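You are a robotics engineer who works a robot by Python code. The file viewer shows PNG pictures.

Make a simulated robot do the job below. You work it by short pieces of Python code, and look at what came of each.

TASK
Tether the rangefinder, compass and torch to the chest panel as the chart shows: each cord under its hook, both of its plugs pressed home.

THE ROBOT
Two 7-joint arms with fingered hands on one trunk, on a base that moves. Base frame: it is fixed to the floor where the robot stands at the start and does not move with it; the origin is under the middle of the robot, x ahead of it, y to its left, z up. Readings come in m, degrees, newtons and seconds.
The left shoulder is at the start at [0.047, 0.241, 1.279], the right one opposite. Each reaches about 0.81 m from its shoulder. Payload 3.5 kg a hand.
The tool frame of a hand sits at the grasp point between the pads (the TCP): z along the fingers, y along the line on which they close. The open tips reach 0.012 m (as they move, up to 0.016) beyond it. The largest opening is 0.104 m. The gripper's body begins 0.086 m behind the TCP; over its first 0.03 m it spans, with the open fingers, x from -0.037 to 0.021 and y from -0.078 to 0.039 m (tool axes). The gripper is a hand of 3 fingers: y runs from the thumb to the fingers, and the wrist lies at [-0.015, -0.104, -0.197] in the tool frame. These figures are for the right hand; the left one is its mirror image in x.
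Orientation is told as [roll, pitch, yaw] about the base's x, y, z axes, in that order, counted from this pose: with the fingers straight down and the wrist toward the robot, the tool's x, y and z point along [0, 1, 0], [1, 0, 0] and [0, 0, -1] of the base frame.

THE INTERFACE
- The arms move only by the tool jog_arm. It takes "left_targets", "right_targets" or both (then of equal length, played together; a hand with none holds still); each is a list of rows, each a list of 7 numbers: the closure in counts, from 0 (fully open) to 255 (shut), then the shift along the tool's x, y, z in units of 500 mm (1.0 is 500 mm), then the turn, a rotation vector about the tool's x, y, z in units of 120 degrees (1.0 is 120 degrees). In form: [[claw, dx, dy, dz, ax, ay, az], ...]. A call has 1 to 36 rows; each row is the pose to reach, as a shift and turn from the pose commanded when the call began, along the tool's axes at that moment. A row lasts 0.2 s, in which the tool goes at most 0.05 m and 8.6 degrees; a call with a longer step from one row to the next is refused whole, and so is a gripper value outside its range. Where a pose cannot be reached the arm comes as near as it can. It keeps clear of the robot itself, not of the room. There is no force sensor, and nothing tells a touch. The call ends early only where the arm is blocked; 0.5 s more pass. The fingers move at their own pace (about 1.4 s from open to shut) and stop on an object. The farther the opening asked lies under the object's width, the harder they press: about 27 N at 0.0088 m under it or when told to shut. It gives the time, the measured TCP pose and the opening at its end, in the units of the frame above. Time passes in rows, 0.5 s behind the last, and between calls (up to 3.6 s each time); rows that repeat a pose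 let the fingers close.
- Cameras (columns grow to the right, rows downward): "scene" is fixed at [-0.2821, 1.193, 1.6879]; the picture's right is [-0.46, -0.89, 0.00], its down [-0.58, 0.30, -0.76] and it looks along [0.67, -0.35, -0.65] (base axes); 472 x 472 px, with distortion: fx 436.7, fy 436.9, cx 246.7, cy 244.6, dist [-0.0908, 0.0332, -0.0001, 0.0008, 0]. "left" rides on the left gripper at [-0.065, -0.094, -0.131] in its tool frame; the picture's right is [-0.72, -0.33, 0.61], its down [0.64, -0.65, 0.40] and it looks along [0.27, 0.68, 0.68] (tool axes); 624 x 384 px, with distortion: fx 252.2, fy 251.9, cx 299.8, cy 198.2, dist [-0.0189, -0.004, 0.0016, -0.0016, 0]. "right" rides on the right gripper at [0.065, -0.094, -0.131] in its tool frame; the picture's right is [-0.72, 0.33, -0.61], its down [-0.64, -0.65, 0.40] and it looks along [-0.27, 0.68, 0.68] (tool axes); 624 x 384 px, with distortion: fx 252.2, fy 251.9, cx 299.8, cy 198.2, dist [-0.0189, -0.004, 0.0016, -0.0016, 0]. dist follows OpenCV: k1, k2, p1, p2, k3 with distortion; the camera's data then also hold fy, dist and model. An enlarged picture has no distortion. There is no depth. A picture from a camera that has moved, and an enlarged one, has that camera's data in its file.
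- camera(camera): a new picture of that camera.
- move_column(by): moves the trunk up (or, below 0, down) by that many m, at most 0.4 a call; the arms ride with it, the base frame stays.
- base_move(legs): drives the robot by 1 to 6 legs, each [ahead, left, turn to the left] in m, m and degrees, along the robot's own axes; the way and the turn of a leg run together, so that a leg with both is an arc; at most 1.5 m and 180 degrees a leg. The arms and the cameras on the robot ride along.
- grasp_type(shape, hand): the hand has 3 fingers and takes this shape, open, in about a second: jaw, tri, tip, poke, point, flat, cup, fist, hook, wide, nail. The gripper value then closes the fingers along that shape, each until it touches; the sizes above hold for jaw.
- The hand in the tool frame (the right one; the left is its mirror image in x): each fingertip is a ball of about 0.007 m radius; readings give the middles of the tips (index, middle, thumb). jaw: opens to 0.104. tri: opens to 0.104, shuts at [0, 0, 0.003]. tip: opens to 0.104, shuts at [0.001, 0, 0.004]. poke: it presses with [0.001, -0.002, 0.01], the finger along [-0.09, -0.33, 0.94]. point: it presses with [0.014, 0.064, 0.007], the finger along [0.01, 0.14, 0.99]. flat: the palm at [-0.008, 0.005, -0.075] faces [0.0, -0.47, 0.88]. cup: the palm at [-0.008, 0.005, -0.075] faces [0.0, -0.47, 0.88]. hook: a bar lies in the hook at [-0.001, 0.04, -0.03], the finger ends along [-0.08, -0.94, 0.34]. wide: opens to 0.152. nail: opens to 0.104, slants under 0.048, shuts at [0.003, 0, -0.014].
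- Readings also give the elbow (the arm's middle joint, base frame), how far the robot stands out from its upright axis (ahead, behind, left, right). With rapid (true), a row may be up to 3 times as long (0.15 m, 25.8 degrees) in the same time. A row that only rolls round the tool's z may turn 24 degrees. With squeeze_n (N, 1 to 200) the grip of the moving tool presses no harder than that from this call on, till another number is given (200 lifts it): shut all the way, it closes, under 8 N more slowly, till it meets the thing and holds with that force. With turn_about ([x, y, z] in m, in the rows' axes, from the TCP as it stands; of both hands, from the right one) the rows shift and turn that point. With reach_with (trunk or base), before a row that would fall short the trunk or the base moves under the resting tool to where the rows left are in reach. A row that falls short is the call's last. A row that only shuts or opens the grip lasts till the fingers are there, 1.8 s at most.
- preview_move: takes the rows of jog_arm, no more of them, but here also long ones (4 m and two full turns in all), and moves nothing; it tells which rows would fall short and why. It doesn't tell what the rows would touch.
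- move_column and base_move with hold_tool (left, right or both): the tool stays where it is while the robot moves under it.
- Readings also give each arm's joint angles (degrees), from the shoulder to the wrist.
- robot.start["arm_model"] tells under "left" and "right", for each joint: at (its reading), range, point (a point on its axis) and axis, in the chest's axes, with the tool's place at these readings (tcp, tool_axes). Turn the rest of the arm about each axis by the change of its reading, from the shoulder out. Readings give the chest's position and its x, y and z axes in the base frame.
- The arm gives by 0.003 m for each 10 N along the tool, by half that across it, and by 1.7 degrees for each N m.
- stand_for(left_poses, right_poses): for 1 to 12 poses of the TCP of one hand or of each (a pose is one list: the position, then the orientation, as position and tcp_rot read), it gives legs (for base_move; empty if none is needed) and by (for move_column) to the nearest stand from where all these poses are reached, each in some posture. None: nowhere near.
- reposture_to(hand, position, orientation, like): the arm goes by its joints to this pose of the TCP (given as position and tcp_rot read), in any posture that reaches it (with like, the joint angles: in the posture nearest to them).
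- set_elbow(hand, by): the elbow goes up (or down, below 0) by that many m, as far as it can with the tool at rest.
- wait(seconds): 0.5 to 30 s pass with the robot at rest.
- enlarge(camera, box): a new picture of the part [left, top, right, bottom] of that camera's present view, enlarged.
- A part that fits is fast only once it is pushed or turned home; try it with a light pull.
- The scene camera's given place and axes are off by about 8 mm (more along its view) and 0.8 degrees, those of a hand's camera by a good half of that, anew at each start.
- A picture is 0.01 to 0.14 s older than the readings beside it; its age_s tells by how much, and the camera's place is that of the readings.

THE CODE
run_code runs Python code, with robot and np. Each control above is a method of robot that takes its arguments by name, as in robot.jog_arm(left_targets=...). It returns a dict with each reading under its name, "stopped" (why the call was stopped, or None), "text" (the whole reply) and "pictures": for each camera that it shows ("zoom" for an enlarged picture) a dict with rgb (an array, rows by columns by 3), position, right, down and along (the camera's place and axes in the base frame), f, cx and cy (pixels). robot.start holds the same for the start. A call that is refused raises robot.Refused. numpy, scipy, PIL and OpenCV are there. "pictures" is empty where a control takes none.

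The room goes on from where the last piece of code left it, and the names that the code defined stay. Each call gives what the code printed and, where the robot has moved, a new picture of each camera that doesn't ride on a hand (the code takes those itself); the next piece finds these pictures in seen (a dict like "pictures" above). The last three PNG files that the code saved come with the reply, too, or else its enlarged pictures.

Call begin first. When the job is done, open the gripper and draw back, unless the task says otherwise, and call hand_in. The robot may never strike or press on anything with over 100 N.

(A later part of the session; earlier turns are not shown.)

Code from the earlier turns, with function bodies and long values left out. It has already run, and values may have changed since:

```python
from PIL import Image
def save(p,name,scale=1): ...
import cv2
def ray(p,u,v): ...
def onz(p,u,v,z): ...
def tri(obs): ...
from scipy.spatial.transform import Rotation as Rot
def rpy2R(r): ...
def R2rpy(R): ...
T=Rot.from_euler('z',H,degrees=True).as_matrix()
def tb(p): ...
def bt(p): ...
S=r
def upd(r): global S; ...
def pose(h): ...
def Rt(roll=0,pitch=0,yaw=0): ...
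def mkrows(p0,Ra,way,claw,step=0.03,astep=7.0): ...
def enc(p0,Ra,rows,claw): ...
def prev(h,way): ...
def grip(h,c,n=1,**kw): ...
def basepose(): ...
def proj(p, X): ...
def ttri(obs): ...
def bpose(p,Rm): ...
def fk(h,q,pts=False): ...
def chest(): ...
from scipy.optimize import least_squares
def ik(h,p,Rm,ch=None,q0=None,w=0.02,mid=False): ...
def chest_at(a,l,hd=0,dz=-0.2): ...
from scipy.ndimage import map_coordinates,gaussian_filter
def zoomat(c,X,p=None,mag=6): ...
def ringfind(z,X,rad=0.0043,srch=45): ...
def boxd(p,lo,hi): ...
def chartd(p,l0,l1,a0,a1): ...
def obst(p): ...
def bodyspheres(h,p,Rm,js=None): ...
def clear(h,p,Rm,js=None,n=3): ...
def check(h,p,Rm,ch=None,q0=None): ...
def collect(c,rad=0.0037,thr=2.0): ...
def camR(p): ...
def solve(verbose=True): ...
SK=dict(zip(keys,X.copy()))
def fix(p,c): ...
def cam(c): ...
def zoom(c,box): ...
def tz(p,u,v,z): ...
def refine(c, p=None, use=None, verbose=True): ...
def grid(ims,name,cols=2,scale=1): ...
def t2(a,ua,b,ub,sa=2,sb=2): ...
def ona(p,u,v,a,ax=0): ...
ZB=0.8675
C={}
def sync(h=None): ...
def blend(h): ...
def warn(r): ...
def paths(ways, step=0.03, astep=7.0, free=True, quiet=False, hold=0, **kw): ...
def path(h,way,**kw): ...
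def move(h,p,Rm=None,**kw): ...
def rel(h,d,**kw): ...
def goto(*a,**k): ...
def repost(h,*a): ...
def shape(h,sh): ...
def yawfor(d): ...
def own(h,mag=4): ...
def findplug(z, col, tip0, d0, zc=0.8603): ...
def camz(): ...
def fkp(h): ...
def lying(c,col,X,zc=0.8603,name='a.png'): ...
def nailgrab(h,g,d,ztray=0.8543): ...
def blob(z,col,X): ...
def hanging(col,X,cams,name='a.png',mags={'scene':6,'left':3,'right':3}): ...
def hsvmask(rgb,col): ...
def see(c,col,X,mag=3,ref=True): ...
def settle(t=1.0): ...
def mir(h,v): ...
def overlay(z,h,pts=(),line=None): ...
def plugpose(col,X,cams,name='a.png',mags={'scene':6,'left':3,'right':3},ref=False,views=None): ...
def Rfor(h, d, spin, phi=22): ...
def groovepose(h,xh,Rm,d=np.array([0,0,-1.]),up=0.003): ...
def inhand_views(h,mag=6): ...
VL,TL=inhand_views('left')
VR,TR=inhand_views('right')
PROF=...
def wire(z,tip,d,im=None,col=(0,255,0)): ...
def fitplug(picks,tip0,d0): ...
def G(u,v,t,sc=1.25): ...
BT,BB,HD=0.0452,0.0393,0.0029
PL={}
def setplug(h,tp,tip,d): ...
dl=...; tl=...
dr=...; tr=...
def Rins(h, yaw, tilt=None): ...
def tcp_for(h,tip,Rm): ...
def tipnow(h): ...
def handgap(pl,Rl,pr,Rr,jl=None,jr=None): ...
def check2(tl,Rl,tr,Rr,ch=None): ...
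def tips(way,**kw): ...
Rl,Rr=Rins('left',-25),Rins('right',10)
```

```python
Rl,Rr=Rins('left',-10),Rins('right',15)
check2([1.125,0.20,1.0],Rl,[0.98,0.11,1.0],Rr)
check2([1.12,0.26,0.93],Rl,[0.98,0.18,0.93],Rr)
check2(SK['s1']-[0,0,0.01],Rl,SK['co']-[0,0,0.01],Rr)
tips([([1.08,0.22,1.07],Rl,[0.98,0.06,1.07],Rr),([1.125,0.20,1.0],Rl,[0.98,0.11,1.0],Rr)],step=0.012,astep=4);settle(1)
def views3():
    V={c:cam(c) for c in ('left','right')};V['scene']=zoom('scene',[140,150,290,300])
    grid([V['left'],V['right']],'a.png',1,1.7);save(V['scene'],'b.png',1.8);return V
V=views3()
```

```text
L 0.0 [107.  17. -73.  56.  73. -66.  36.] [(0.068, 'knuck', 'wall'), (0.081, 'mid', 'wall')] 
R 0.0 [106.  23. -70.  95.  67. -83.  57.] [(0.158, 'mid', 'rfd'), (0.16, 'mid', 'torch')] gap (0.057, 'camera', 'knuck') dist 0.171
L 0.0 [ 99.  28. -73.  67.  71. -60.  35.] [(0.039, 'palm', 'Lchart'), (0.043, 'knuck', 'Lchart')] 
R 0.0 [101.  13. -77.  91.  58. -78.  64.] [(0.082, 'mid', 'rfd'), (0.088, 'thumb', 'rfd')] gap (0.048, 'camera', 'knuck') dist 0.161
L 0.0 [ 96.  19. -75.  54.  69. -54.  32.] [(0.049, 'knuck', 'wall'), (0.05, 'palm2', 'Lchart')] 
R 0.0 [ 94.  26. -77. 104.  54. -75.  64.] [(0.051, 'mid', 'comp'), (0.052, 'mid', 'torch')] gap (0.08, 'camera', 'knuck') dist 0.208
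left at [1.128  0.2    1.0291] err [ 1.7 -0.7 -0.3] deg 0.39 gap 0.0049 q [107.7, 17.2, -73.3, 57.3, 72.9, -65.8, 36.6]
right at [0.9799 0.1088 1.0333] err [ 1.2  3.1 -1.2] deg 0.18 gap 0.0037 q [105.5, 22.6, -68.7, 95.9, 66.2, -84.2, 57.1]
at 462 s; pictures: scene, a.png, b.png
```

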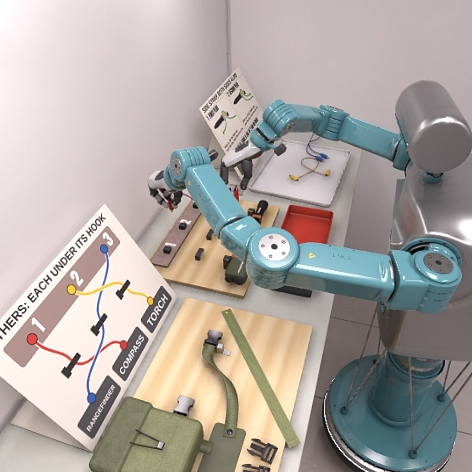

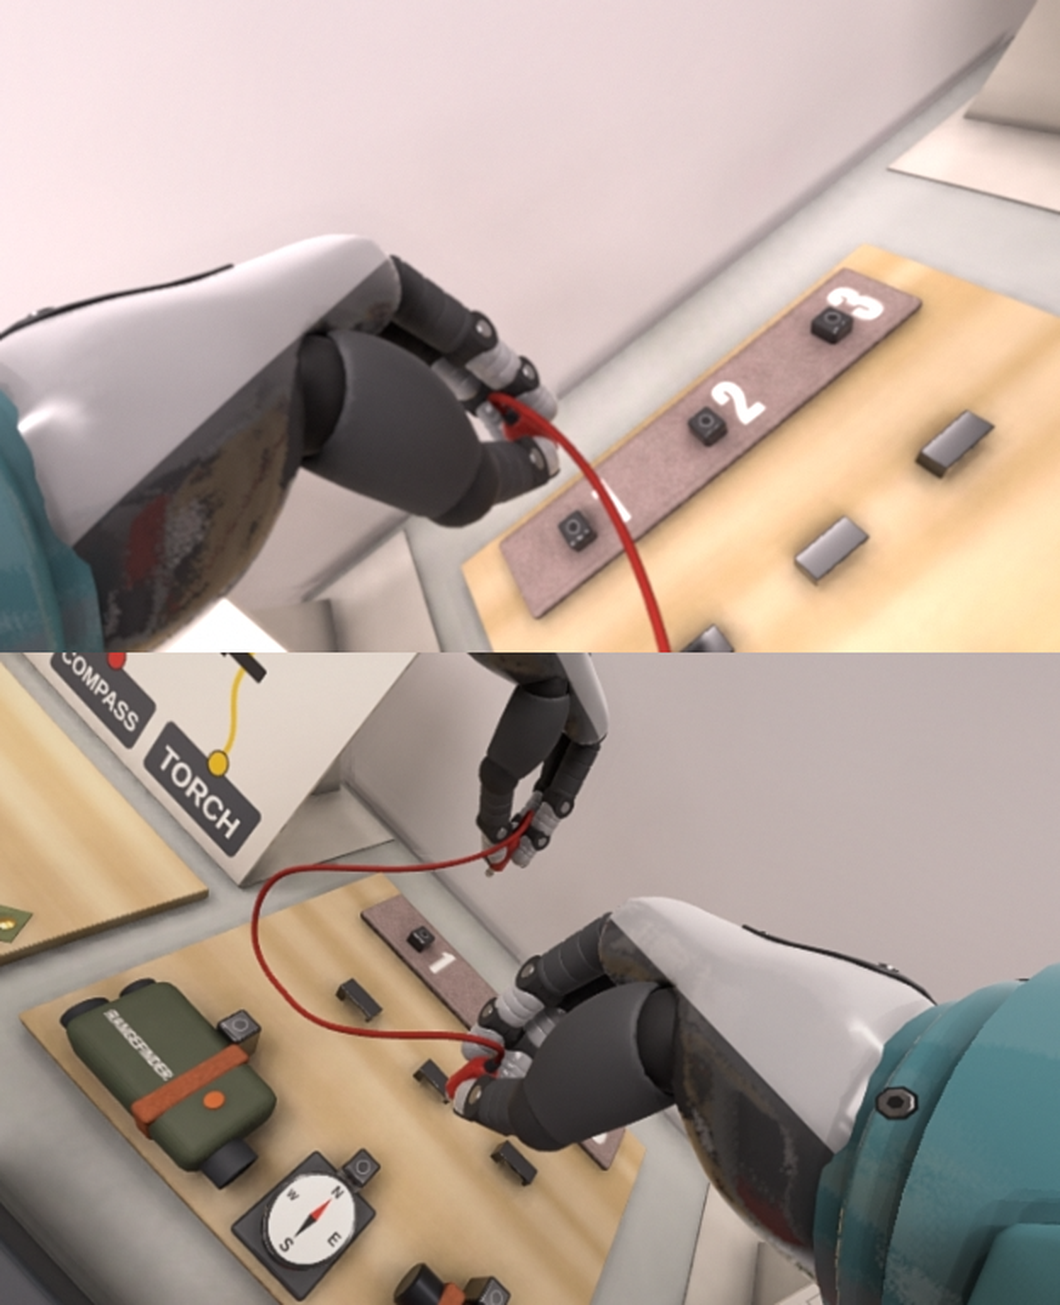

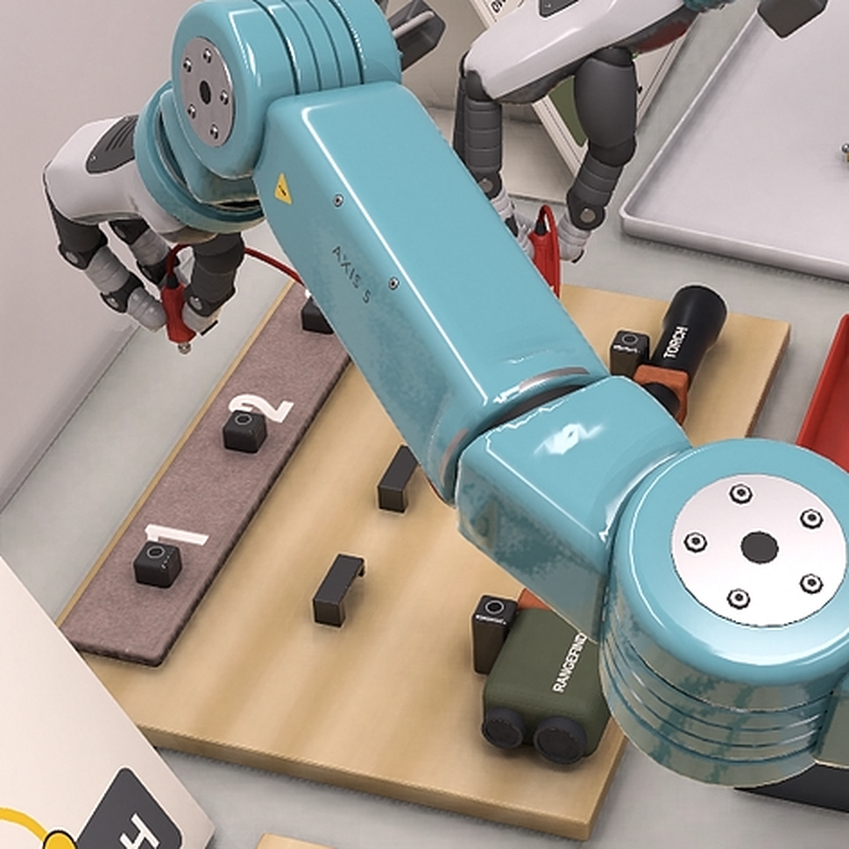

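```python
from scipy.ndimage import distance_transform_edt
from scipy.interpolate import splprep,splev
def projN(p,X):
    d=(np.asarray(X)@T.T)-p['position'];z=np.maximum(d@p['along'],1e-3);x=d@p['right']/z;y=d@p['down']/z
    if p.get('dist') is not None:
        k1,k2,p1,p2,k3=p['dist'];r2=np.minimum(x*x+y*y,4);k=1+k1*r2+k2*r2*r2
        x,y=x*k+2*p1*x*y+p2*(r2+2*x*x),y*k+p1*(r2+2*y*y)+2*p2*x*y
    return np.c_[p['cx']+p['f']*x,p['cy']+p.get('fy',p['f'])*y],z
def resample(pts,n):
    pts=np.array(pts,float);tck,u=splprep(pts.T,s=0,k=min(3,len(pts)-1));f=np.array(splev(np.linspace(0,1,400),tck)).T
    sl=np.r_[0,np.cumsum(np.linalg.norm(np.diff(f,axis=0),axis=1))];t=np.linspace(0,sl[-1],n)
    return np.array([np.interp(t,sl,f[:,i]) for i in range(3)]).T,sl[-1]
def cordmask(v,col):
    m=hsvmask(v['rgb'],col).astype(np.uint8)
    dt=distance_transform_edt(m);ridge=(dt>=cv2.dilate(dt.astype(np.float32),np.ones((3,3)))-0.6)&(m>0)&(dt<v['f']*0.03+1.5)
    return ridge
def fitcord(V,col,init,ends,Lc,n=34,name='a.png',wl=1.0,show=True):
    X0,_=resample(init,n);DT={}
    for c,v in V.items():
        r=cordmask(v,col);DT[c]=distance_transform_edt(~r) if r.any() else None
    def build(x): return np.vstack([ends[0][0],x.reshape(-1,3),ends[1][0]])
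    def res(x,cap):
        X=build(x);r=[];Xm=np.vstack([X,(X[1:]+X[:-1])/2])
        for c,v in V.items():
            if DT[c] is None: continue
            uv,z=projN(v,Xm);Hh,W=DT[c].shape
            ins=np.clip(np.minimum(np.minimum(uv[:,0],W-1-uv[:,0]),np.minimum(uv[:,1],Hh-1-uv[:,1]))/3,0,1)
            dd=map_coordinates(DT[c],[uv[:,1],uv[:,0]],order=1,mode='nearest')*z/v['f']*1000
            e=cap*np.tanh(dd/cap);r.append(ins*e+(1-ins)*cap*0.6)
        seg=np.diff(X,axis=0);sl=np.linalg.norm(seg,axis=1)
        r.append((sl-sl.mean())*1000);r.append([(sl.sum()-Lc)*300*wl]);r.append(np.diff(X,2,axis=0).ravel()*350)
        r.append(np.minimum(X[:,2]-(ZB+0.0012),0)*3000)
        return np.concatenate(r)
    x=X0[1:-1].ravel()
    for cap in (25,8,3): x=least_squares(res,x,args=(cap,),x_scale=0.002,max_nfev=25).x
    X=build(x);ims=[]
    for c,v in V.items():
        im=v['rgb'].copy()
        for u in projN(v,X)[0]:
            if np.abs(u).max()<3000: cv2.circle(im,(int(round(u[0])),int(round(u[1]))),1,(0,255,0),-1)
        ims.append(im)
    if show: grid(ims,name,2,1.3)
    print('length',np.linalg.norm(np.diff(X,axis=0),axis=1).sum().round(3),'lowest',X[X[:,2].argmin()]);return X
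def boot(h):
    p,Rm=pose(h);d=Rm@PL[h][1];return p+Rm@PL[h][0]-BT*d,-d
def onray(v,u,w,z): return tz(v,u,w,z)
bl,br=boot('left'),boot('right')
pk=lambda u,w,z: tz(V['right'],u/1.7,(w-653)/1.7,z)
init=[bl[0],bl[0]+[-0.015,-0.012,0.012],pk(400,868,1.0),pk(290,873,0.965),pk(255,935,0.95),pk(310,1020,0.97),pk(420,1038,1.035),br[0]]
print(np.array(init))
XC=fitcord(V,'red',init,(bl,br),0.395);print(XC[::2])
```

```text
[[1.1264 0.1998 1.0453]
 [1.1114 0.1878 1.0573]
 [1.0622 0.23   1.    ]
 [1.0252 0.2734 0.965 ]
 [0.9887 0.252  0.95  ]
 [0.9688 0.1866 0.97  ]
 [0.9654 0.1384 1.035 ]
 [0.981  0.1127 1.0443]]
length 0.386 lowest [0.9627 0.1417 1.0352]
[[1.1264 0.1998 1.0453]
 [1.1121 0.196  1.0611]
 [1.0891 0.1896 1.0588]
 [1.0691 0.1913 1.0493]
 [1.0656 0.1921 1.0505]
 [1.0426 0.1895 1.0557]
 [1.0182 0.1859 1.0646]
 [0.994  0.182  1.0754]
 [0.969  0.1803 1.0849]
 [0.9488 0.1912 1.083 ]
 [0.9455 0.1915 1.0651]
 [0.9519 0.1722 1.0504]
 [0.9579 0.1522 1.0368]
 [0.9698 0.1332 1.0384]
 [0.968  0.1277 1.0512]
 [0.964  0.1405 1.0366]
 [0.9768 0.1238 1.0441]]
at 462 s; pictures: a.png
```

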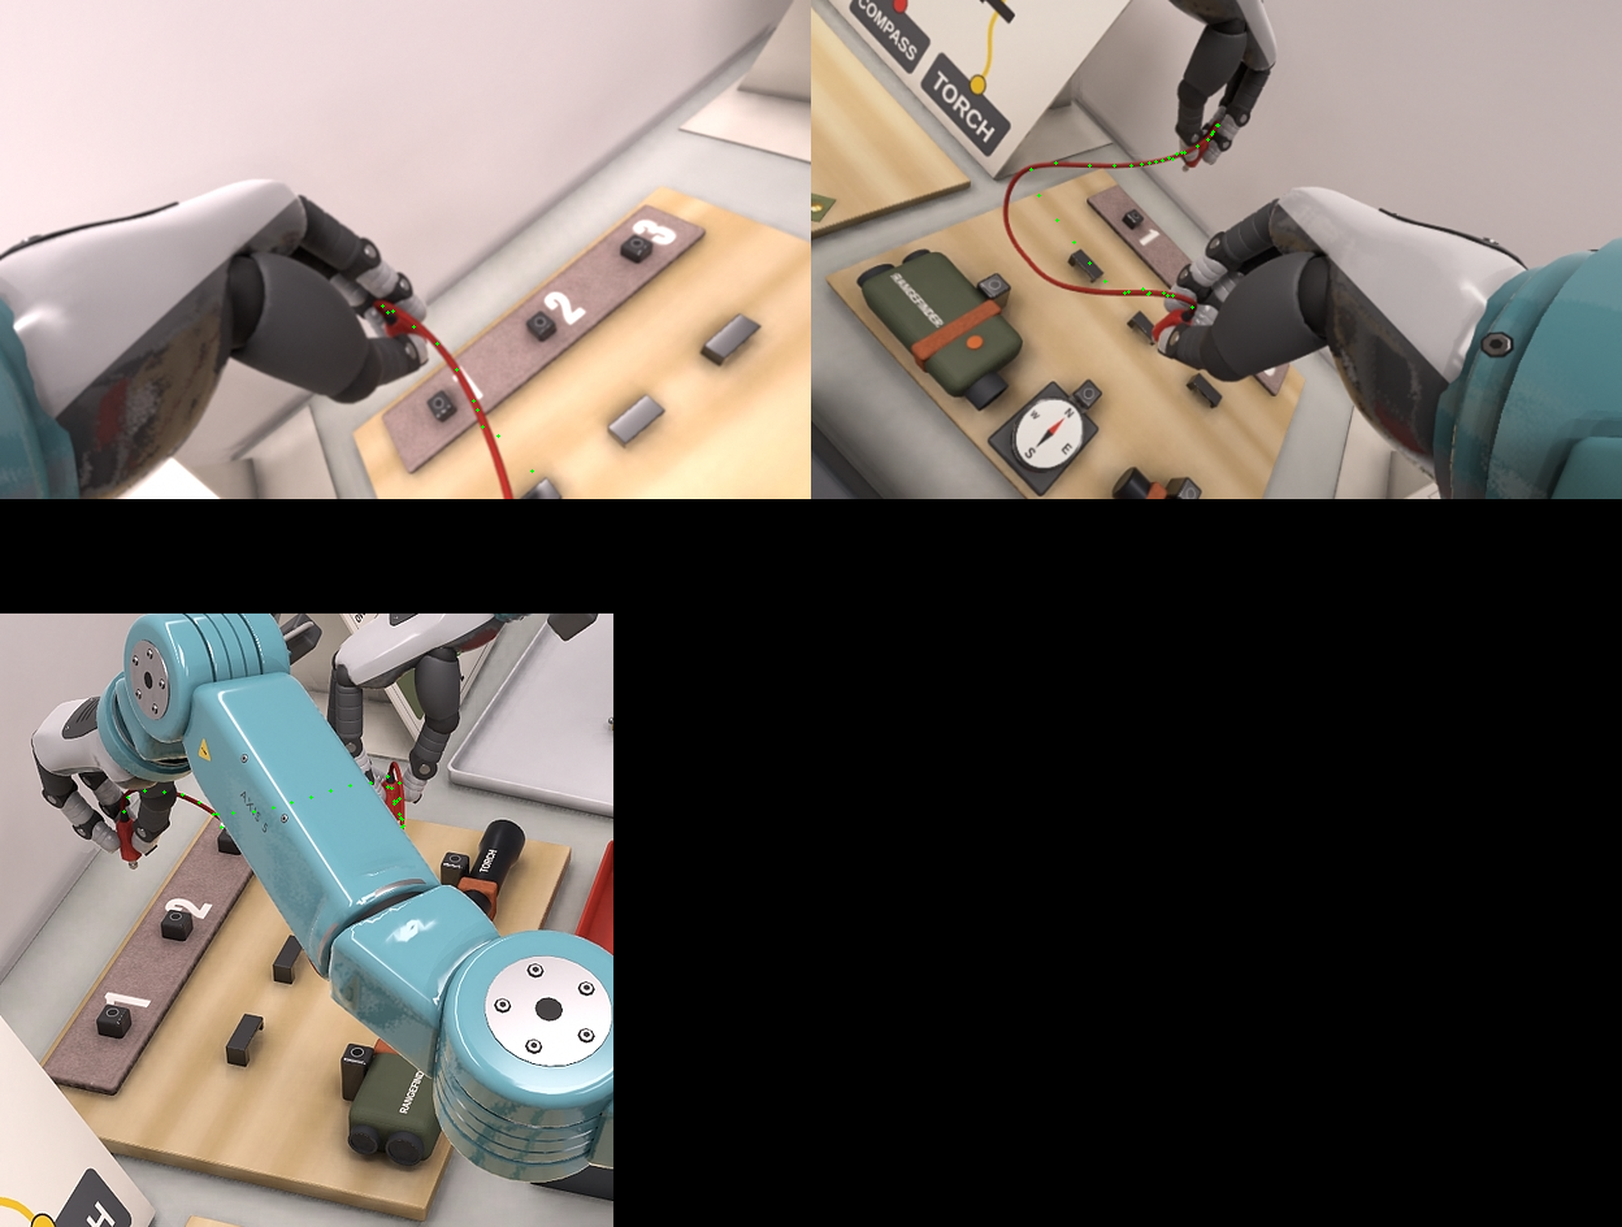

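```python
for l in (0.14,0.08):
  ch=chest_at(0.405,l);print('base l',l)
  for yl,yr in ((-50,-25),(-40,-15)):
    Rl,Rr=Rins('left',yl),Rins('right',yr)
    check2([1.12,0.08,0.93],Rl,[0.975,0.09,0.93],Rr,ch)
    check2([1.12,0.14,0.93],Rl,[0.975,0.15,0.93],Rr,ch)
print(S['trunk travel left (down, up)'],chest()[0],tb(S['left_elbow']),tb(S['right_elbow']))
```

```text
base l 0.14
L 0.028 [105.  -9. -63.  18.  93. -67. -24.] [(0.069, 'knuck', 'wall'), (0.083, 'mid', 'wall')] 
R 0.0 [ 105.   19.  -76.  104.   53. -108.  102.] [(0.083, 'mid', 'torch'), (0.097, 'mid', 'comp')] gap (0.017, 'fore', 'camera') dist 0.145
L 0.014 [105.  -1. -64.  23.  97. -69. -26.] [(0.069, 'knuck', 'wall'), (0.078, 'wrist', 'Lchart')] 
R 0.0 [ 106.    8.  -77.   95.   52. -108.  104.] [(0.082, 'mid', 'rfd'), (0.088, 'thumb', 'rfd')] gap (0.012, 'fore', 'camera') dist 0.145
L 0.009 [110. -16. -63.   3.  92. -63. -21.] [(0.068, 'knuck', 'wall'), (0.082, 'mid', 'wall')] 
R 0.0 [ 104.   23.  -75.  107.   54. -101.   93.] [(0.084, 'mid', 'torch'), (0.098, 'mid', 'comp')] gap (0.013, 'fore', 'camera') dist 0.145
L 0.0 [105.   1. -66.  30.  91. -65. -11.] [(0.068, 'knuck', 'wall'), (0.082, 'mid', 'wall')] 
R 0.0 [ 105.   12.  -77.   99.   53. -102.   96.] [(0.082, 'mid', 'rfd'), (0.088, 'thumb', 'rfd')] gap (0.031, 'fore', 'camera') dist 0.145
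base l 0.08
L 0.014 [105.  -1. -64.  23.  97. -69. -26.] [(0.069, 'knuck', 'wall'), (0.083, 'mid', 'wall')] 
R 0.0 [ 106.    8.  -77.   95.   52. -108.  104.] [(0.083, 'mid', 'torch'), (0.097, 'mid', 'comp')] gap (0.012, 'fore', 'camera') dist 0.145
L 0.003 [108.  -2. -61.   8.  98. -75. -39.] [(0.069, 'knuck', 'wall'), (0.078, 'wrist', 'Lchart')] 
R 0.0 [ 107.   -3.  -79.   83.   51. -107.  105.] [(0.082, 'mid', 'rfd'), (0.088, 'thumb', 'rfd')] gap (-0.02, 'fore', 'camera') dist 0.145
L 0.0 [105.   1. -66.  30.  91. -65. -11.] [(0.068, 'knuck', 'wall'), (0.082, 'mid', 'wall')] 
R 0.0 [ 105.   12.  -77.   99.   53. -102.   96.] [(0.084, 'mid', 'torch'), (0.098, 'mid', 'comp')] gap (0.031, 'fore', 'camera') dist 0.145
L 0.0 [103.  11. -65.  39.  92. -67. -12.] [(0.068, 'knuck', 'wall'), (0.082, 'mid', 'wall')] 
R 0.0 [ 107.    1.  -78.   88.   52. -101.   97.] [(0.082, 'mid', 'rfd'), (0.088, 'thumb', 'rfd')] gap (0.027, 'fore', 'camera') dist 0.145
[-0.195, 0.559] [0.4804 0.1379 1.1012] [0.8016 0.4343 1.1268] [ 0.7818 -0.2008  1.1183]
at 462 s; pictures: none, as the robot has not moved
```

```python
u=np.array([np.cos(np.radians(30)),np.sin(np.radians(30)),0])
def conf(mid,lean,sep=0.17,yl=-10,yr=15,u=u,dz=0):
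    mid=np.array(mid,float)
    return (mid+u*sep/2+[0,0,dz],Rins('left',yl,-u*lean),mid-u*sep/2-[0,0,dz],Rins('right',yr,-u*lean))
print(conf([1.07,0.13,1.0],30)[1][:,2])
for m in ([1.07,0.13,1.0],[1.07,0.13,0.93],[1.07,0.20,0.93]): check2(*conf(m,30))
tips([conf([1.07,0.13,1.0],30)],step=0.01,astep=4);settle(1)
V=views3()
```

```text
[ 0.2492 -0.6433 -0.7239]
L 0.0 [ 93.  29. -67.  75.  64. -36.  50.] [(0.077, 'knuck', 'wall'), (0.078, 'mid', 'wall')] 
R 0.0 [114.  15. -82.  99.  51. -95.  55.] [(0.153, 'thumb', 'rfd'), (0.158, 'camera', 'box')] gap (0.052, 'camera', 'knuck') dist 0.17
L 0.0 [ 86.  29. -69.  75.  60. -29.  51.] [(0.061, 'palm2', 'Lchart'), (0.065, 'flange', 'Lchart')] 
R 0.0 [107.  15. -87. 102.  44. -92.  60.] [(0.087, 'thumb', 'rfd'), (0.088, 'camera', 'box')] gap (0.052, 'camera', 'knuck') dist 0.17
L 0.0 [ 84.  37. -66.  75.  75. -28.  35.] [(0.009, 'palm', 'Lchart'), (0.014, 'knuck', 'Lchart')] 
R 0.0 [108.   2. -89.  90.  45. -92.  62.] [(0.077, 'thumb', 'rfd'), (0.086, 'mid', 'rfd')] gap (0.052, 'camera', 'knuck') dist 0.17
left at [1.1373 0.1864 1.0267] err [-0.3  0.4  1.2] deg 0.28 gap 0.0049 q [91.9, 29.2, -65.1, 75.8, 64.0, -37.5, 49.7]
right at [0.9849 0.0987 1.0335] err [-1.3  0.2  2.1] deg 0.19 gap 0.0065 q [114.5, 14.6, -82.7, 99.0, 52.0, -95.0, 55.5]
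at 465 s; pictures: scene, a.png, b.png
```

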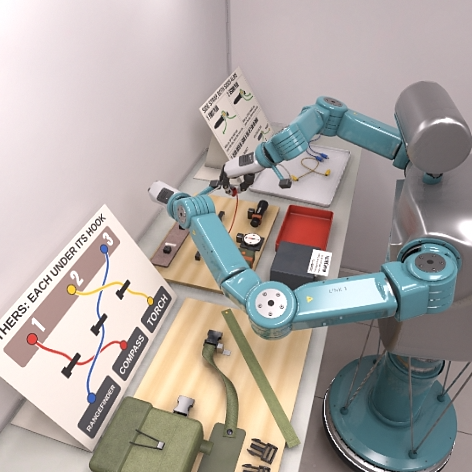

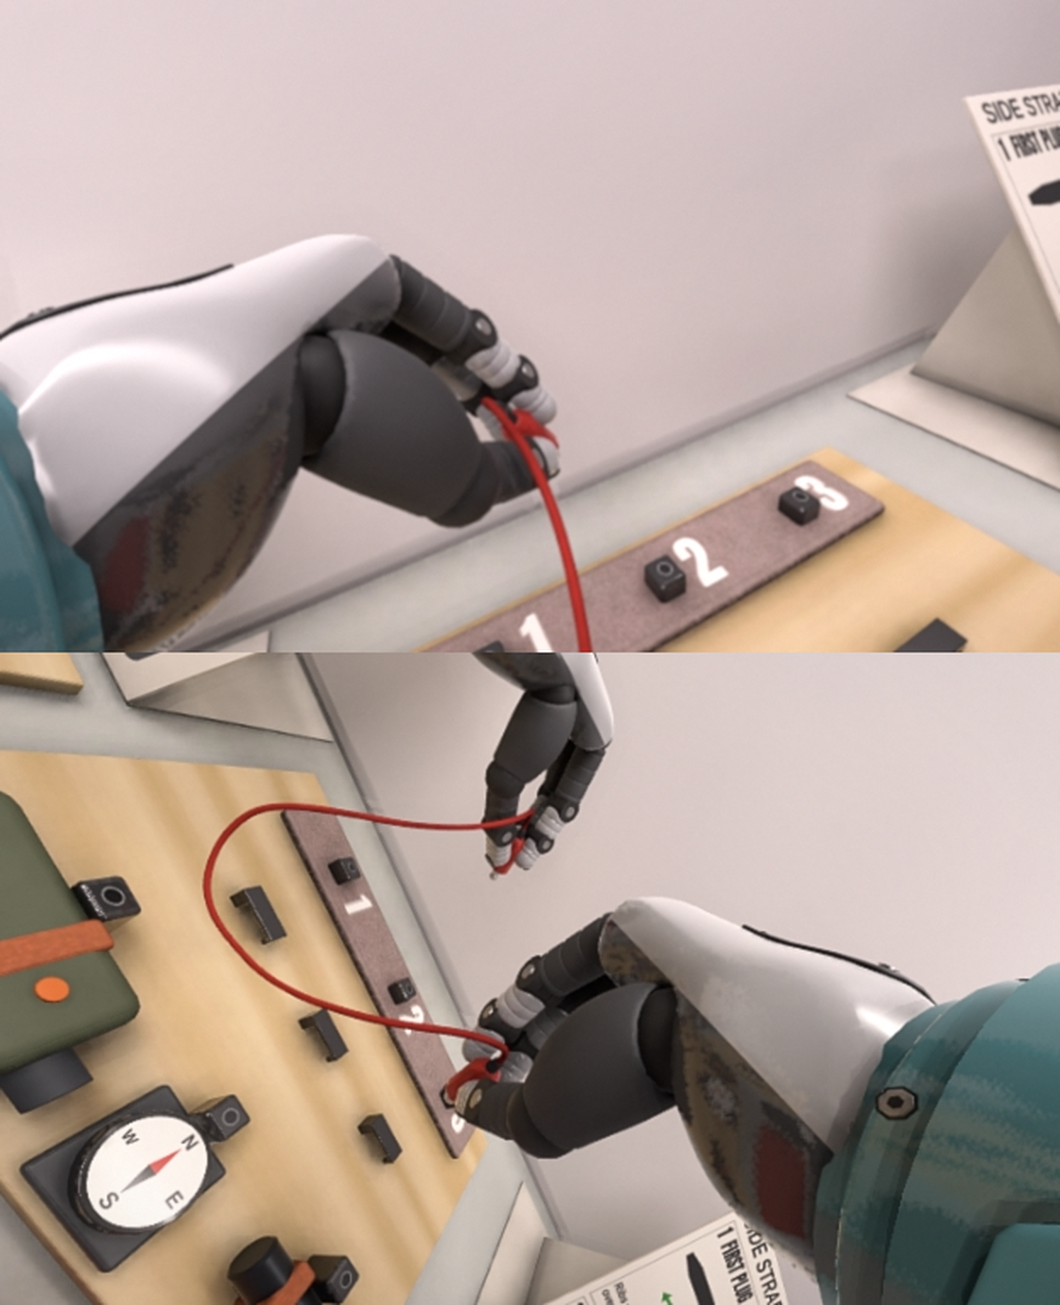

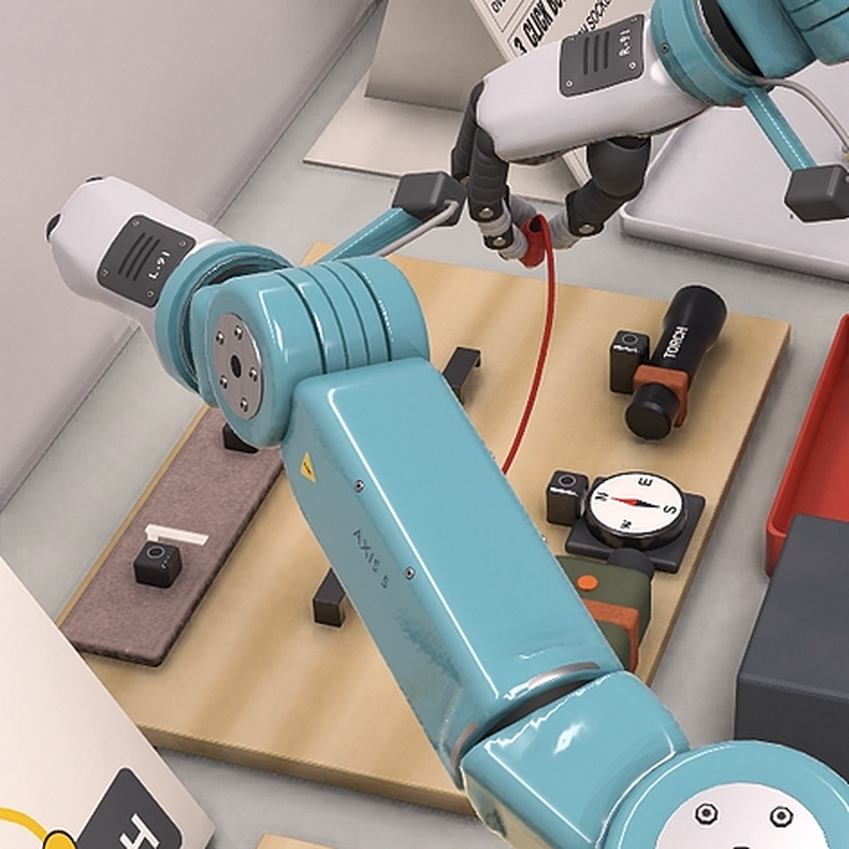

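```python
def widthdepth(c,p,uv,col,dia=0.0024):
    # 3D point of the cord near pixel uv of camera picture p, by its apparent width
    W,Hh=104,64;x0=min(max(uv[0]-W/2,0),624-W);y0=min(max(uv[1]-Hh/2,0),384-Hh)
    z=zoom(c,[x0,y0,x0+W,y0+Hh]);o,d=ray(p,*uv);c0=proj(z,tb(o+d*0.2))
    rgb=z['rgb'].astype(float);m=hsvmask(z['rgb'],col);ys,xs=np.nonzero(m)
    i=np.argmin((xs-c0[0])**2+(ys-c0[1])**2);c1=np.array([xs[i],ys[i]],float)
    for _ in range(2):
        k=(xs-c1[0])**2+(ys-c1[1])**2<38**2;pts=np.c_[xs[k],ys[k]];c1=pts.mean(0)
    t=np.linalg.eigh(np.cov(pts.T))[1][:,1];n=np.array([-t[1],t[0]]);ss=np.arange(-30,30.01,0.25);ws=[];cs=[]
    for a_ in np.arange(-16,17,2.):
        q=c1+a_*t+ss[:,None]*n;pr=np.stack([map_coordinates(rgb[...,ch],[q[:,1],q[:,0]],order=1,mode='nearest') for ch in range(3)],1)
        mm=map_coordinates(m.astype(float),[q[:,1],q[:,0]],order=0,mode='nearest')>0.5
        idx=np.nonzero(mm)[0]
        if len(idx)<8 or idx[0]<20 or idx[-1]>len(ss)-21: continue
        es=[]
        for e,sg in ((idx[0],-1),(idx[-1],1)):
            inn,out=pr[e-sg*10],pr[e+sg*14];f_=((pr-inn)@(out-inn))/max(((out-inn)**2).sum(),1)
            seg=np.clip(f_[e-sg*10::sg][:25],0,1);es.append(ss[e-sg*10]+sg*0.25*((1-seg).sum()-0.5))
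        r0,r1=ray(z,*(c1+a_*t+es[0]*n))[1],ray(z,*(c1+a_*t+es[1]*n))[1];rt=ray(z,*(c1+(a_+5)*t+es[0]*n))[1]
        nn=np.cross(r0,rt);nn/=np.linalg.norm(nn);ws.append(abs(r1@nn));cs.append(c1+a_*t+n*(es[0]+es[1])/2)
    if not ws: return np.full(3,np.nan)
    o,d=ray(z,*np.mean(cs,0));return tb(o+d*dia/np.median(ws))
picks=[(450,826),(400,822),(340,810),(280,806),(230,830),(207,880),(220,935),(265,980),(330,1010),(400,1023),(460,1032)]
for u_,w_ in picks:
    X=widthdepth('right',V['right'],(u_/1.7,(w_-653)/1.7),'red');print(X,proj(V['scene'],X).round()*1.8,proj(V['left'],X).round()*1.7)
print(boot('left')[0],boot('right')[0])
Image.new('RGB',(8,8)).save('a.png')
```

```text
[1.0223 0.1993 1.0413] [387.  320.4] [736.1 809.2]
[1.0054 0.2064 1.0293] [419.4 356.4] [ 776.9 1031.9]
[0.9904 0.2164 1.0161] [444.6 399.6] [659.6 873.8]
[0.9779 0.2241 1.0027] [466.2 439.2] [ -278.8 -2789.7]
[0.9714 0.2243 0.9824] [482.4 477. ] [ -720.8 -4550.9]
[0.9629 0.2111 0.9697] [509.4 484.2] [-1837.7 -6434.5]
[0.9546 0.1911 0.9751] [540.  451.8] [ -6953.  -14390.5]
[0.9522 0.171  0.9868] [558.  406.8] [-10589.3 -15410.5]
[0.9455 0.1548 1.0145] [583.2 342. ] [-376288.2 -369105.7]
[0.944  0.1439 1.0379] [592.2 286.2] [-69427670.2 -48855132.1]
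[0.9472 0.1356 1.0539] [590.4 246.6] [-5.4167e+08 -2.8304e+08]
[1.1321 0.1924 1.0402] [0.9837 0.1076 1.0412]
at 465 s; pictures: a.png
```

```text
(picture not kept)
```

```python
oR=tb(V['right']['position']);Xs=np.array([widthdepth('right',V['right'],(u_/1.7,(w_-653)/1.7),'red') for u_,w_ in picks])
DTs={c:distance_transform_edt(~cordmask(V[c],'red')) for c in ('scene','left')}
for k in (1.1,1.15,1.2,1.25,1.3,1.35):
    Y=oR+(Xs-oR)*k;us=projN(V['scene'],Y[-4:])[0];ul=projN(V['left'],Y[:1])[0]
    print(k,map_coordinates(DTs['scene'],[us[:,1],us[:,0]],order=1),ul*1.7,np.linalg.norm(np.diff(np.vstack([boot('left')[0],Y,boot('right')[0]]),axis=0),axis=1).sum())
print(oR+(Xs-oR)*1.25)
Image.new('RGB',(8,8)).save('a.png')
```

```text
1.1 [ 6.7544 10.1562 12.7173 12.3536] [[642.0711 715.2785]] 0.38073171660295657
1.15 [3.3098 5.674  7.6532 7.1066] [[609.2156 681.7206]] 0.37874760024205734
1.2 [0.     1.6331 2.6327 1.936 ] [[582.4737 654.2662]] 0.377624562513046
1.25 [1.7243 1.6411 1.345  2.1809] [[560.3264 631.4471]] 0.37779964515707565
1.3 [4.4467 5.4548 6.2802 2.2572] [[541.704 612.209]] 0.37993729487998545
1.35 [ 8.9682  8.9106 10.9896  2.5316] [[525.8382 595.7851]] 0.3848410970372925
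[[1.0663 0.2059 1.021 ]
 [1.0449 0.2148 1.0062]
 [1.0265 0.2273 0.9895]
 [1.0104 0.2369 0.9731]
 [1.0027 0.2372 0.9474]
 [0.9919 0.2207 0.9316]
 [0.9817 0.1957 0.9382]
 [0.9786 0.1705 0.953 ]
 [0.9704 0.1504 0.9874]
 [0.9685 0.1367 1.0167]
 [0.9722 0.1263 1.0369]]
at 465 s; pictures: a.png
```

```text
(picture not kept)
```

```python
DIA=0.00293
Rl,Rr=Rins('left',-10),Rins('right',15)
w1=([1.14,0.21,0.98],Rl,[0.97,0.05,1.0],Rr);w2=(SK['s1']+[0,0,0.008],Rl,[0.97,0.05,0.98],Rr)
check2(*w1);check2(*w2)
tips([w1,w2],step=0.01,astep=4);settle(1)
def toolpose(h,p=None):
    p=p or cam(h);f=refine(h,p);x=f.x;pt,Rm=pose(h);cp=tb(p['position']);dR=T.T@Rot.from_rotvec(x[3:]).as_matrix()@T
    return (cp+tb(x[:3])+dR@(pt-cp),dR@Rm),f,p
def look(h,k,cams=None,name='a.png'):
    o='left' if h=='right' else 'right'
    tp,f,p=toolpose(h);tip=tp[0]+tp[1]@PL[h][0];d=tp[1]@PL[h][1];X=tip-0.016*d
    vs={h:f(zoomat(h,X,p,6))}
    for c in (cams or (o,'scene')):
        p2=cam(c);f2=refine(c,p2,verbose=False) if c!='scene' else (lambda q:q)
        z=zoomat(c,X,p2,6 if c!='scene' else 12)
        if z is not None: vs[c]=f2(z)
    ims=[]
    for c,z in vs.items():
        im=wire(z,tip,d)
        cv2.circle(im,tuple(int(round(v)) for v in proj(z,SK[k])),2,(255,0,255),-1);ims.append(im)
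    grid(ims,name,2,1.25);print('model tip - socket mm',np.round((tip-SK[k])*1000,2),'dir',d,list(vs))
    return vs,tp
vs,tp=look('left','s1');save(cam('right'),'b.png',1.5)
```

```text
L 0.0 [106.  16. -74.  52.  74. -63.  32.] [(0.053, 'knuck', 'wall'), (0.066, 'mid', 'wall')] 
R 0.0 [105.  34. -68. 103.  70. -83.  54.] [(0.154, 'mid', 'torch'), (0.165, 'thumb', 'torch')] gap (0.118, 'camera', 'knuck') dist 0.234
L 0.0 [ 99.  19. -76.  55.  71. -55.  33.] [(0.049, 'knuck', 'wall'), (0.055, 'palm2', 'Lchart')] 
R 0.0 [103.  34. -69. 105.  68. -81.  55.] [(0.134, 'mid', 'torch'), (0.145, 'thumb', 'torch')] gap (0.129, 'camera', 'knuck') dist 0.257
left at [1.1468 0.2234 0.9287] err [ 1.4  1.3 -0.4] deg 0.34 gap 0.0057 q [97.5, 19.0, -75.0, 55.4, 70.0, -55.5, 32.5]
right at [0.9683 0.046  1.0136] err [-0.5  0.2 -0.9] deg 0.36 gap 0.0066 q [102.9, 34.9, -69.4, 104.7, 68.6, -80.5, 54.8]
left rings ['s1', 's2', 's3'] corr [-0.4354 -0.0944  1.2509] [ 0.0707 -0.0129 -0.0053]
model tip - socket mm [1.2  1.49 8.74] dir [ 0.005   0.0056 -1.    ] ['left', 'right', 'scene']
at 470 s; pictures: scene, a.png, b.png
```

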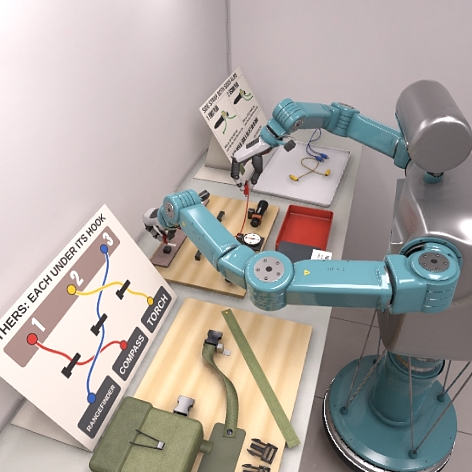

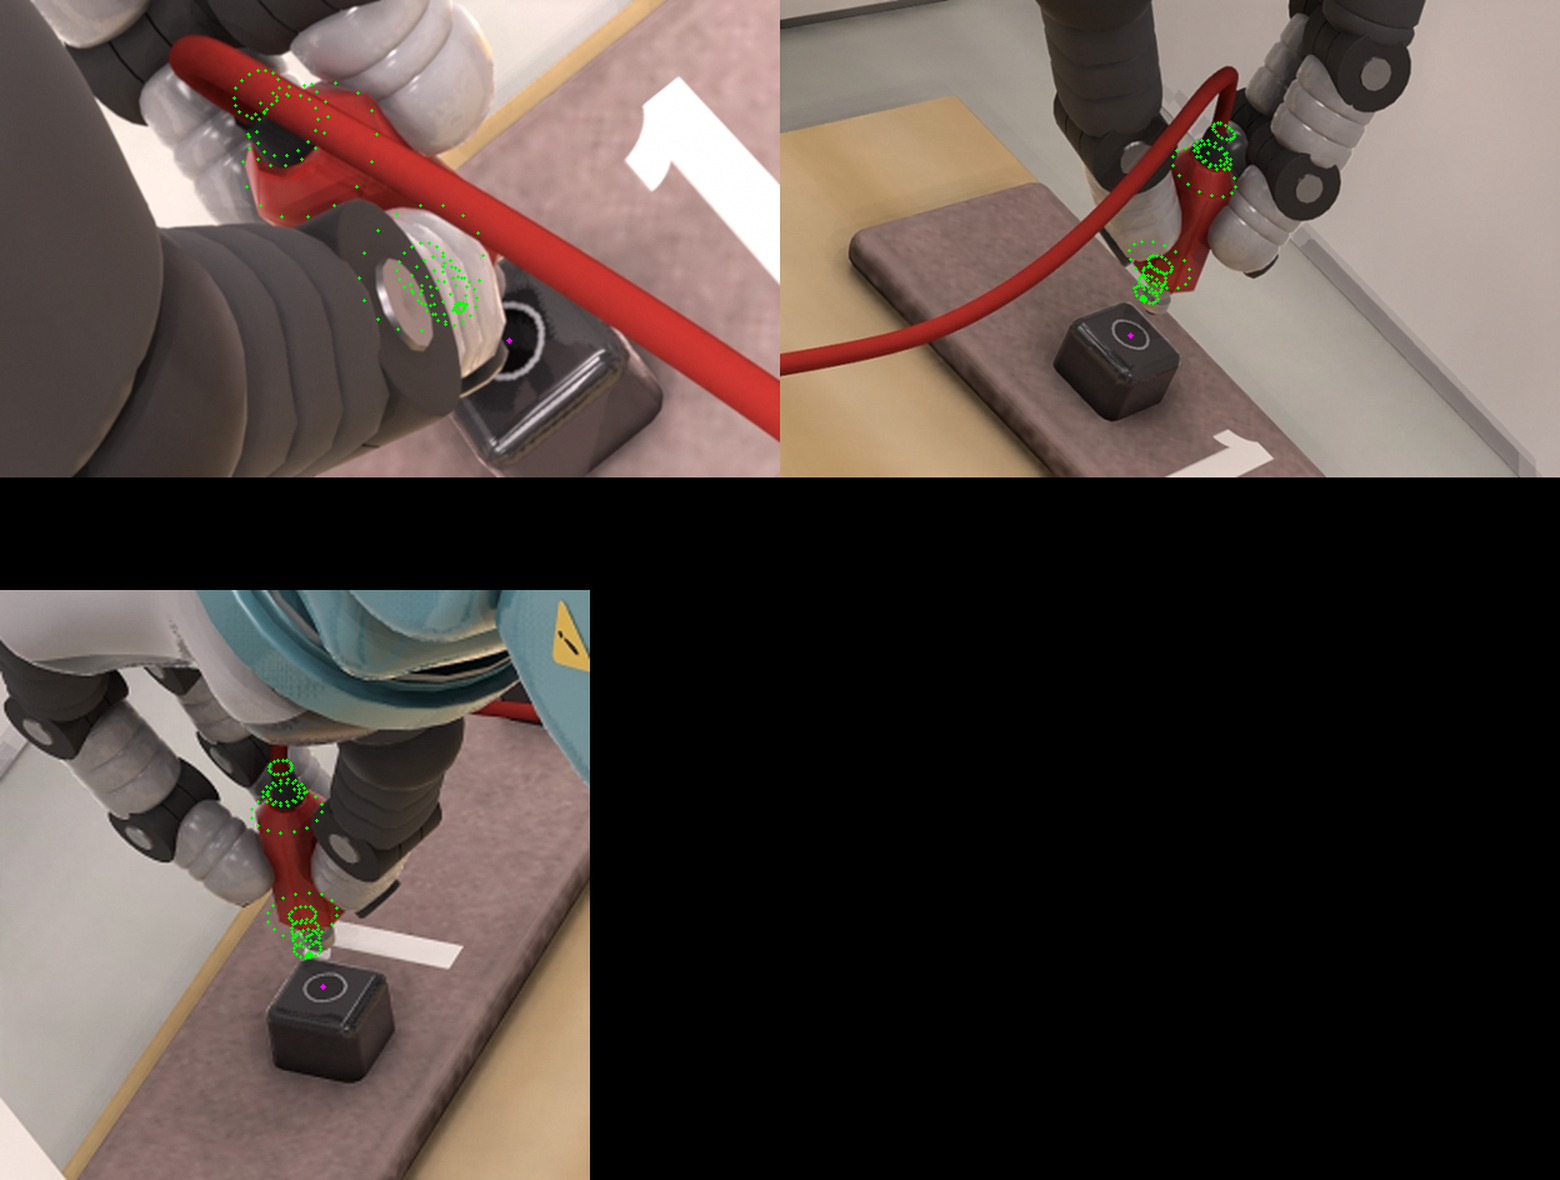

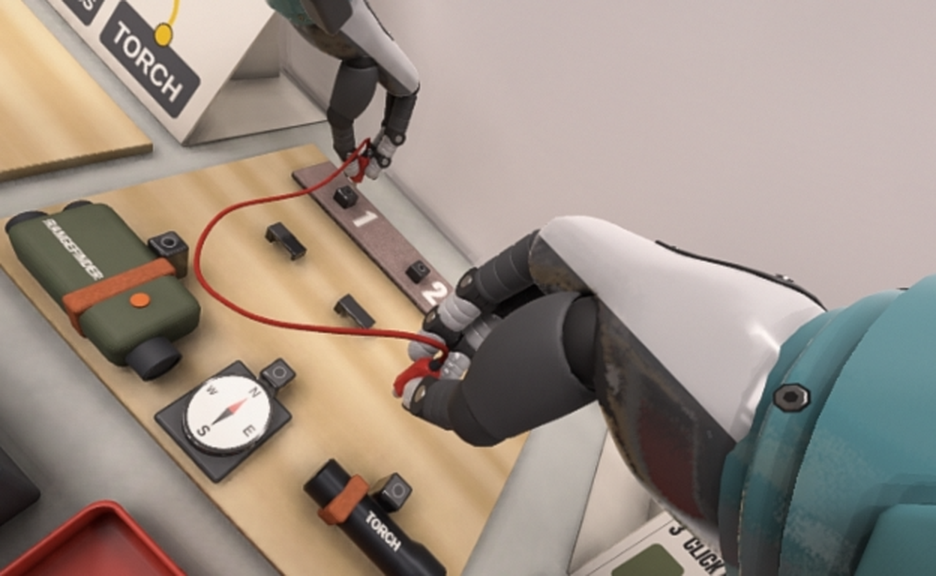

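```python
def closeups(vs,X,half=0.036,size=700,name='a.png'):
    out={};ims=[]
    for c,z in vs.items():
        dist=(bt(X)-z['position'])@z['along'];c0=proj(z,X);sc=size/(2*half*z['f']/dist)
        M=np.array([[sc,0,size/2-sc*c0[0]],[0,sc,size/2-sc*c0[1]]])
        q=dict(z);q['rgb']=cv2.warpAffine(z['rgb'],M,(size,size),flags=cv2.INTER_CUBIC)
        q['f']=z['f']*sc;q['cx']=z['cx']*sc+M[0,2];q['cy']=z['cy']*sc+M[1,2];out[c]=q
        ims.append((255*(q['rgb']/255.)**0.7).astype(np.uint8))
    grid(ims,name,len(ims));return out
CU=closeups({c:vs[c] for c in ('right','scene')},SK['s1']+[0,0,0.024])
```

```text
at 470 s; pictures: a.png
```

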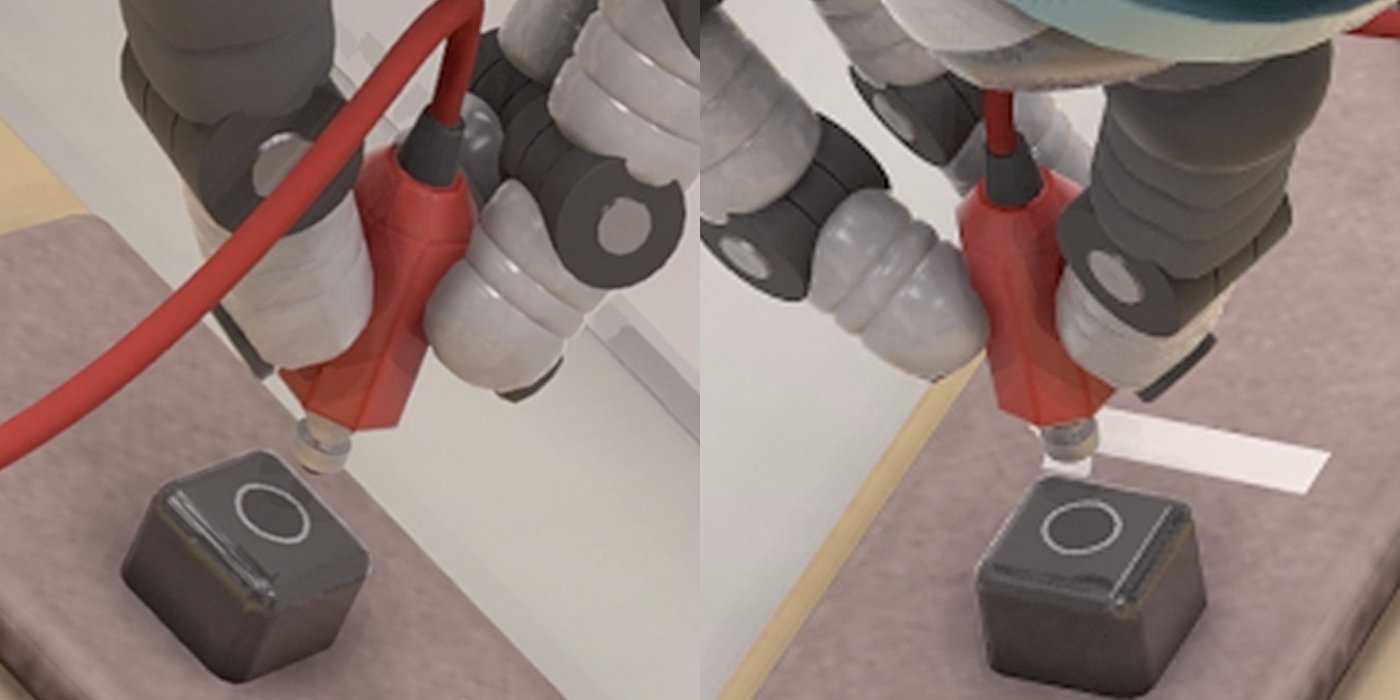

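```python
def refit(h,k,CU,tp,picks):
    pk_=[]
    for n,(c,ps) in enumerate(picks.items()):
        off=700*list(CU).index(c)
        for s_,uv in zip((BT,BB,HD),ps):
            if uv is not None: pk_.append((CU[c],s_,(uv[0]-off,uv[1]),1))
    tip,d=fitplug(pk_,tp[0]+tp[1]@PL[h][0],tp[1]@PL[h][1])
    # express against the commanded pose, so that relative moves are exact
    setplug(h,(C[h][0],C[h][1]),tip,d);print('tip - socket mm',np.round((tip-SK[k])*1000,2));return tip,d
tip,d=refit('left','s1',CU,tp,{'right':[(446,117),(430,167),(322,446)],'scene':[(1004,146),(1012,188),(1071,437)]})
def alignto(h,k,dz,**kw):
    R_=C[h][1];d=R_@PL[h][1];ax=np.cross(d,[0,0,-1.]);R_=Rot.from_rotvec(ax).as_matrix()@R_
    return move(h,tcp_for(h,SK[k]+[0,0,dz],R_),R_,free=False,**kw)
def watch(h,k,cams=None,name='a.png',dz=0.02,size=700):
    o='left' if h=='right' else 'right';vs={};X=SK[k]+[0,0,dz]
    for c in (cams or (o,'scene')):
        p2=cam(c);f2=refine(c,p2,verbose=False) if c!='scene' else (lambda q:q)
        z=zoomat(c,X,p2,6 if c!='scene' else 12)
        if z is not None: vs[c]=f2(z)
    return closeups(vs,X,name=name,size=size)
alignto('left','s1',0.002,step=0.004);settle(1)
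CU=watch('left','s1')
```

```text
res px [-1.5  0.1 -4.1 -0.1 -2.6  5.3 -1.9 -3.8 -0.6 -3.8 -3.6  0. ]
left tip in tool [ 0.0043 -0.0027  0.0291] dir in tool [ 0.164  -0.0553  0.9849] world dir [-0.0022 -0.0807 -0.9967]
tip - socket mm [ 0.48 -1.77  7.9 ]
left at [1.1447 0.2229 0.9223] err [-0.5  1.2 -1. ] deg 0.19 gap 0.0057 q [98.6, 17.1, -77.0, 54.3, 67.4, -57.6, 33.0]
at 472 s; pictures: scene, a.png
```

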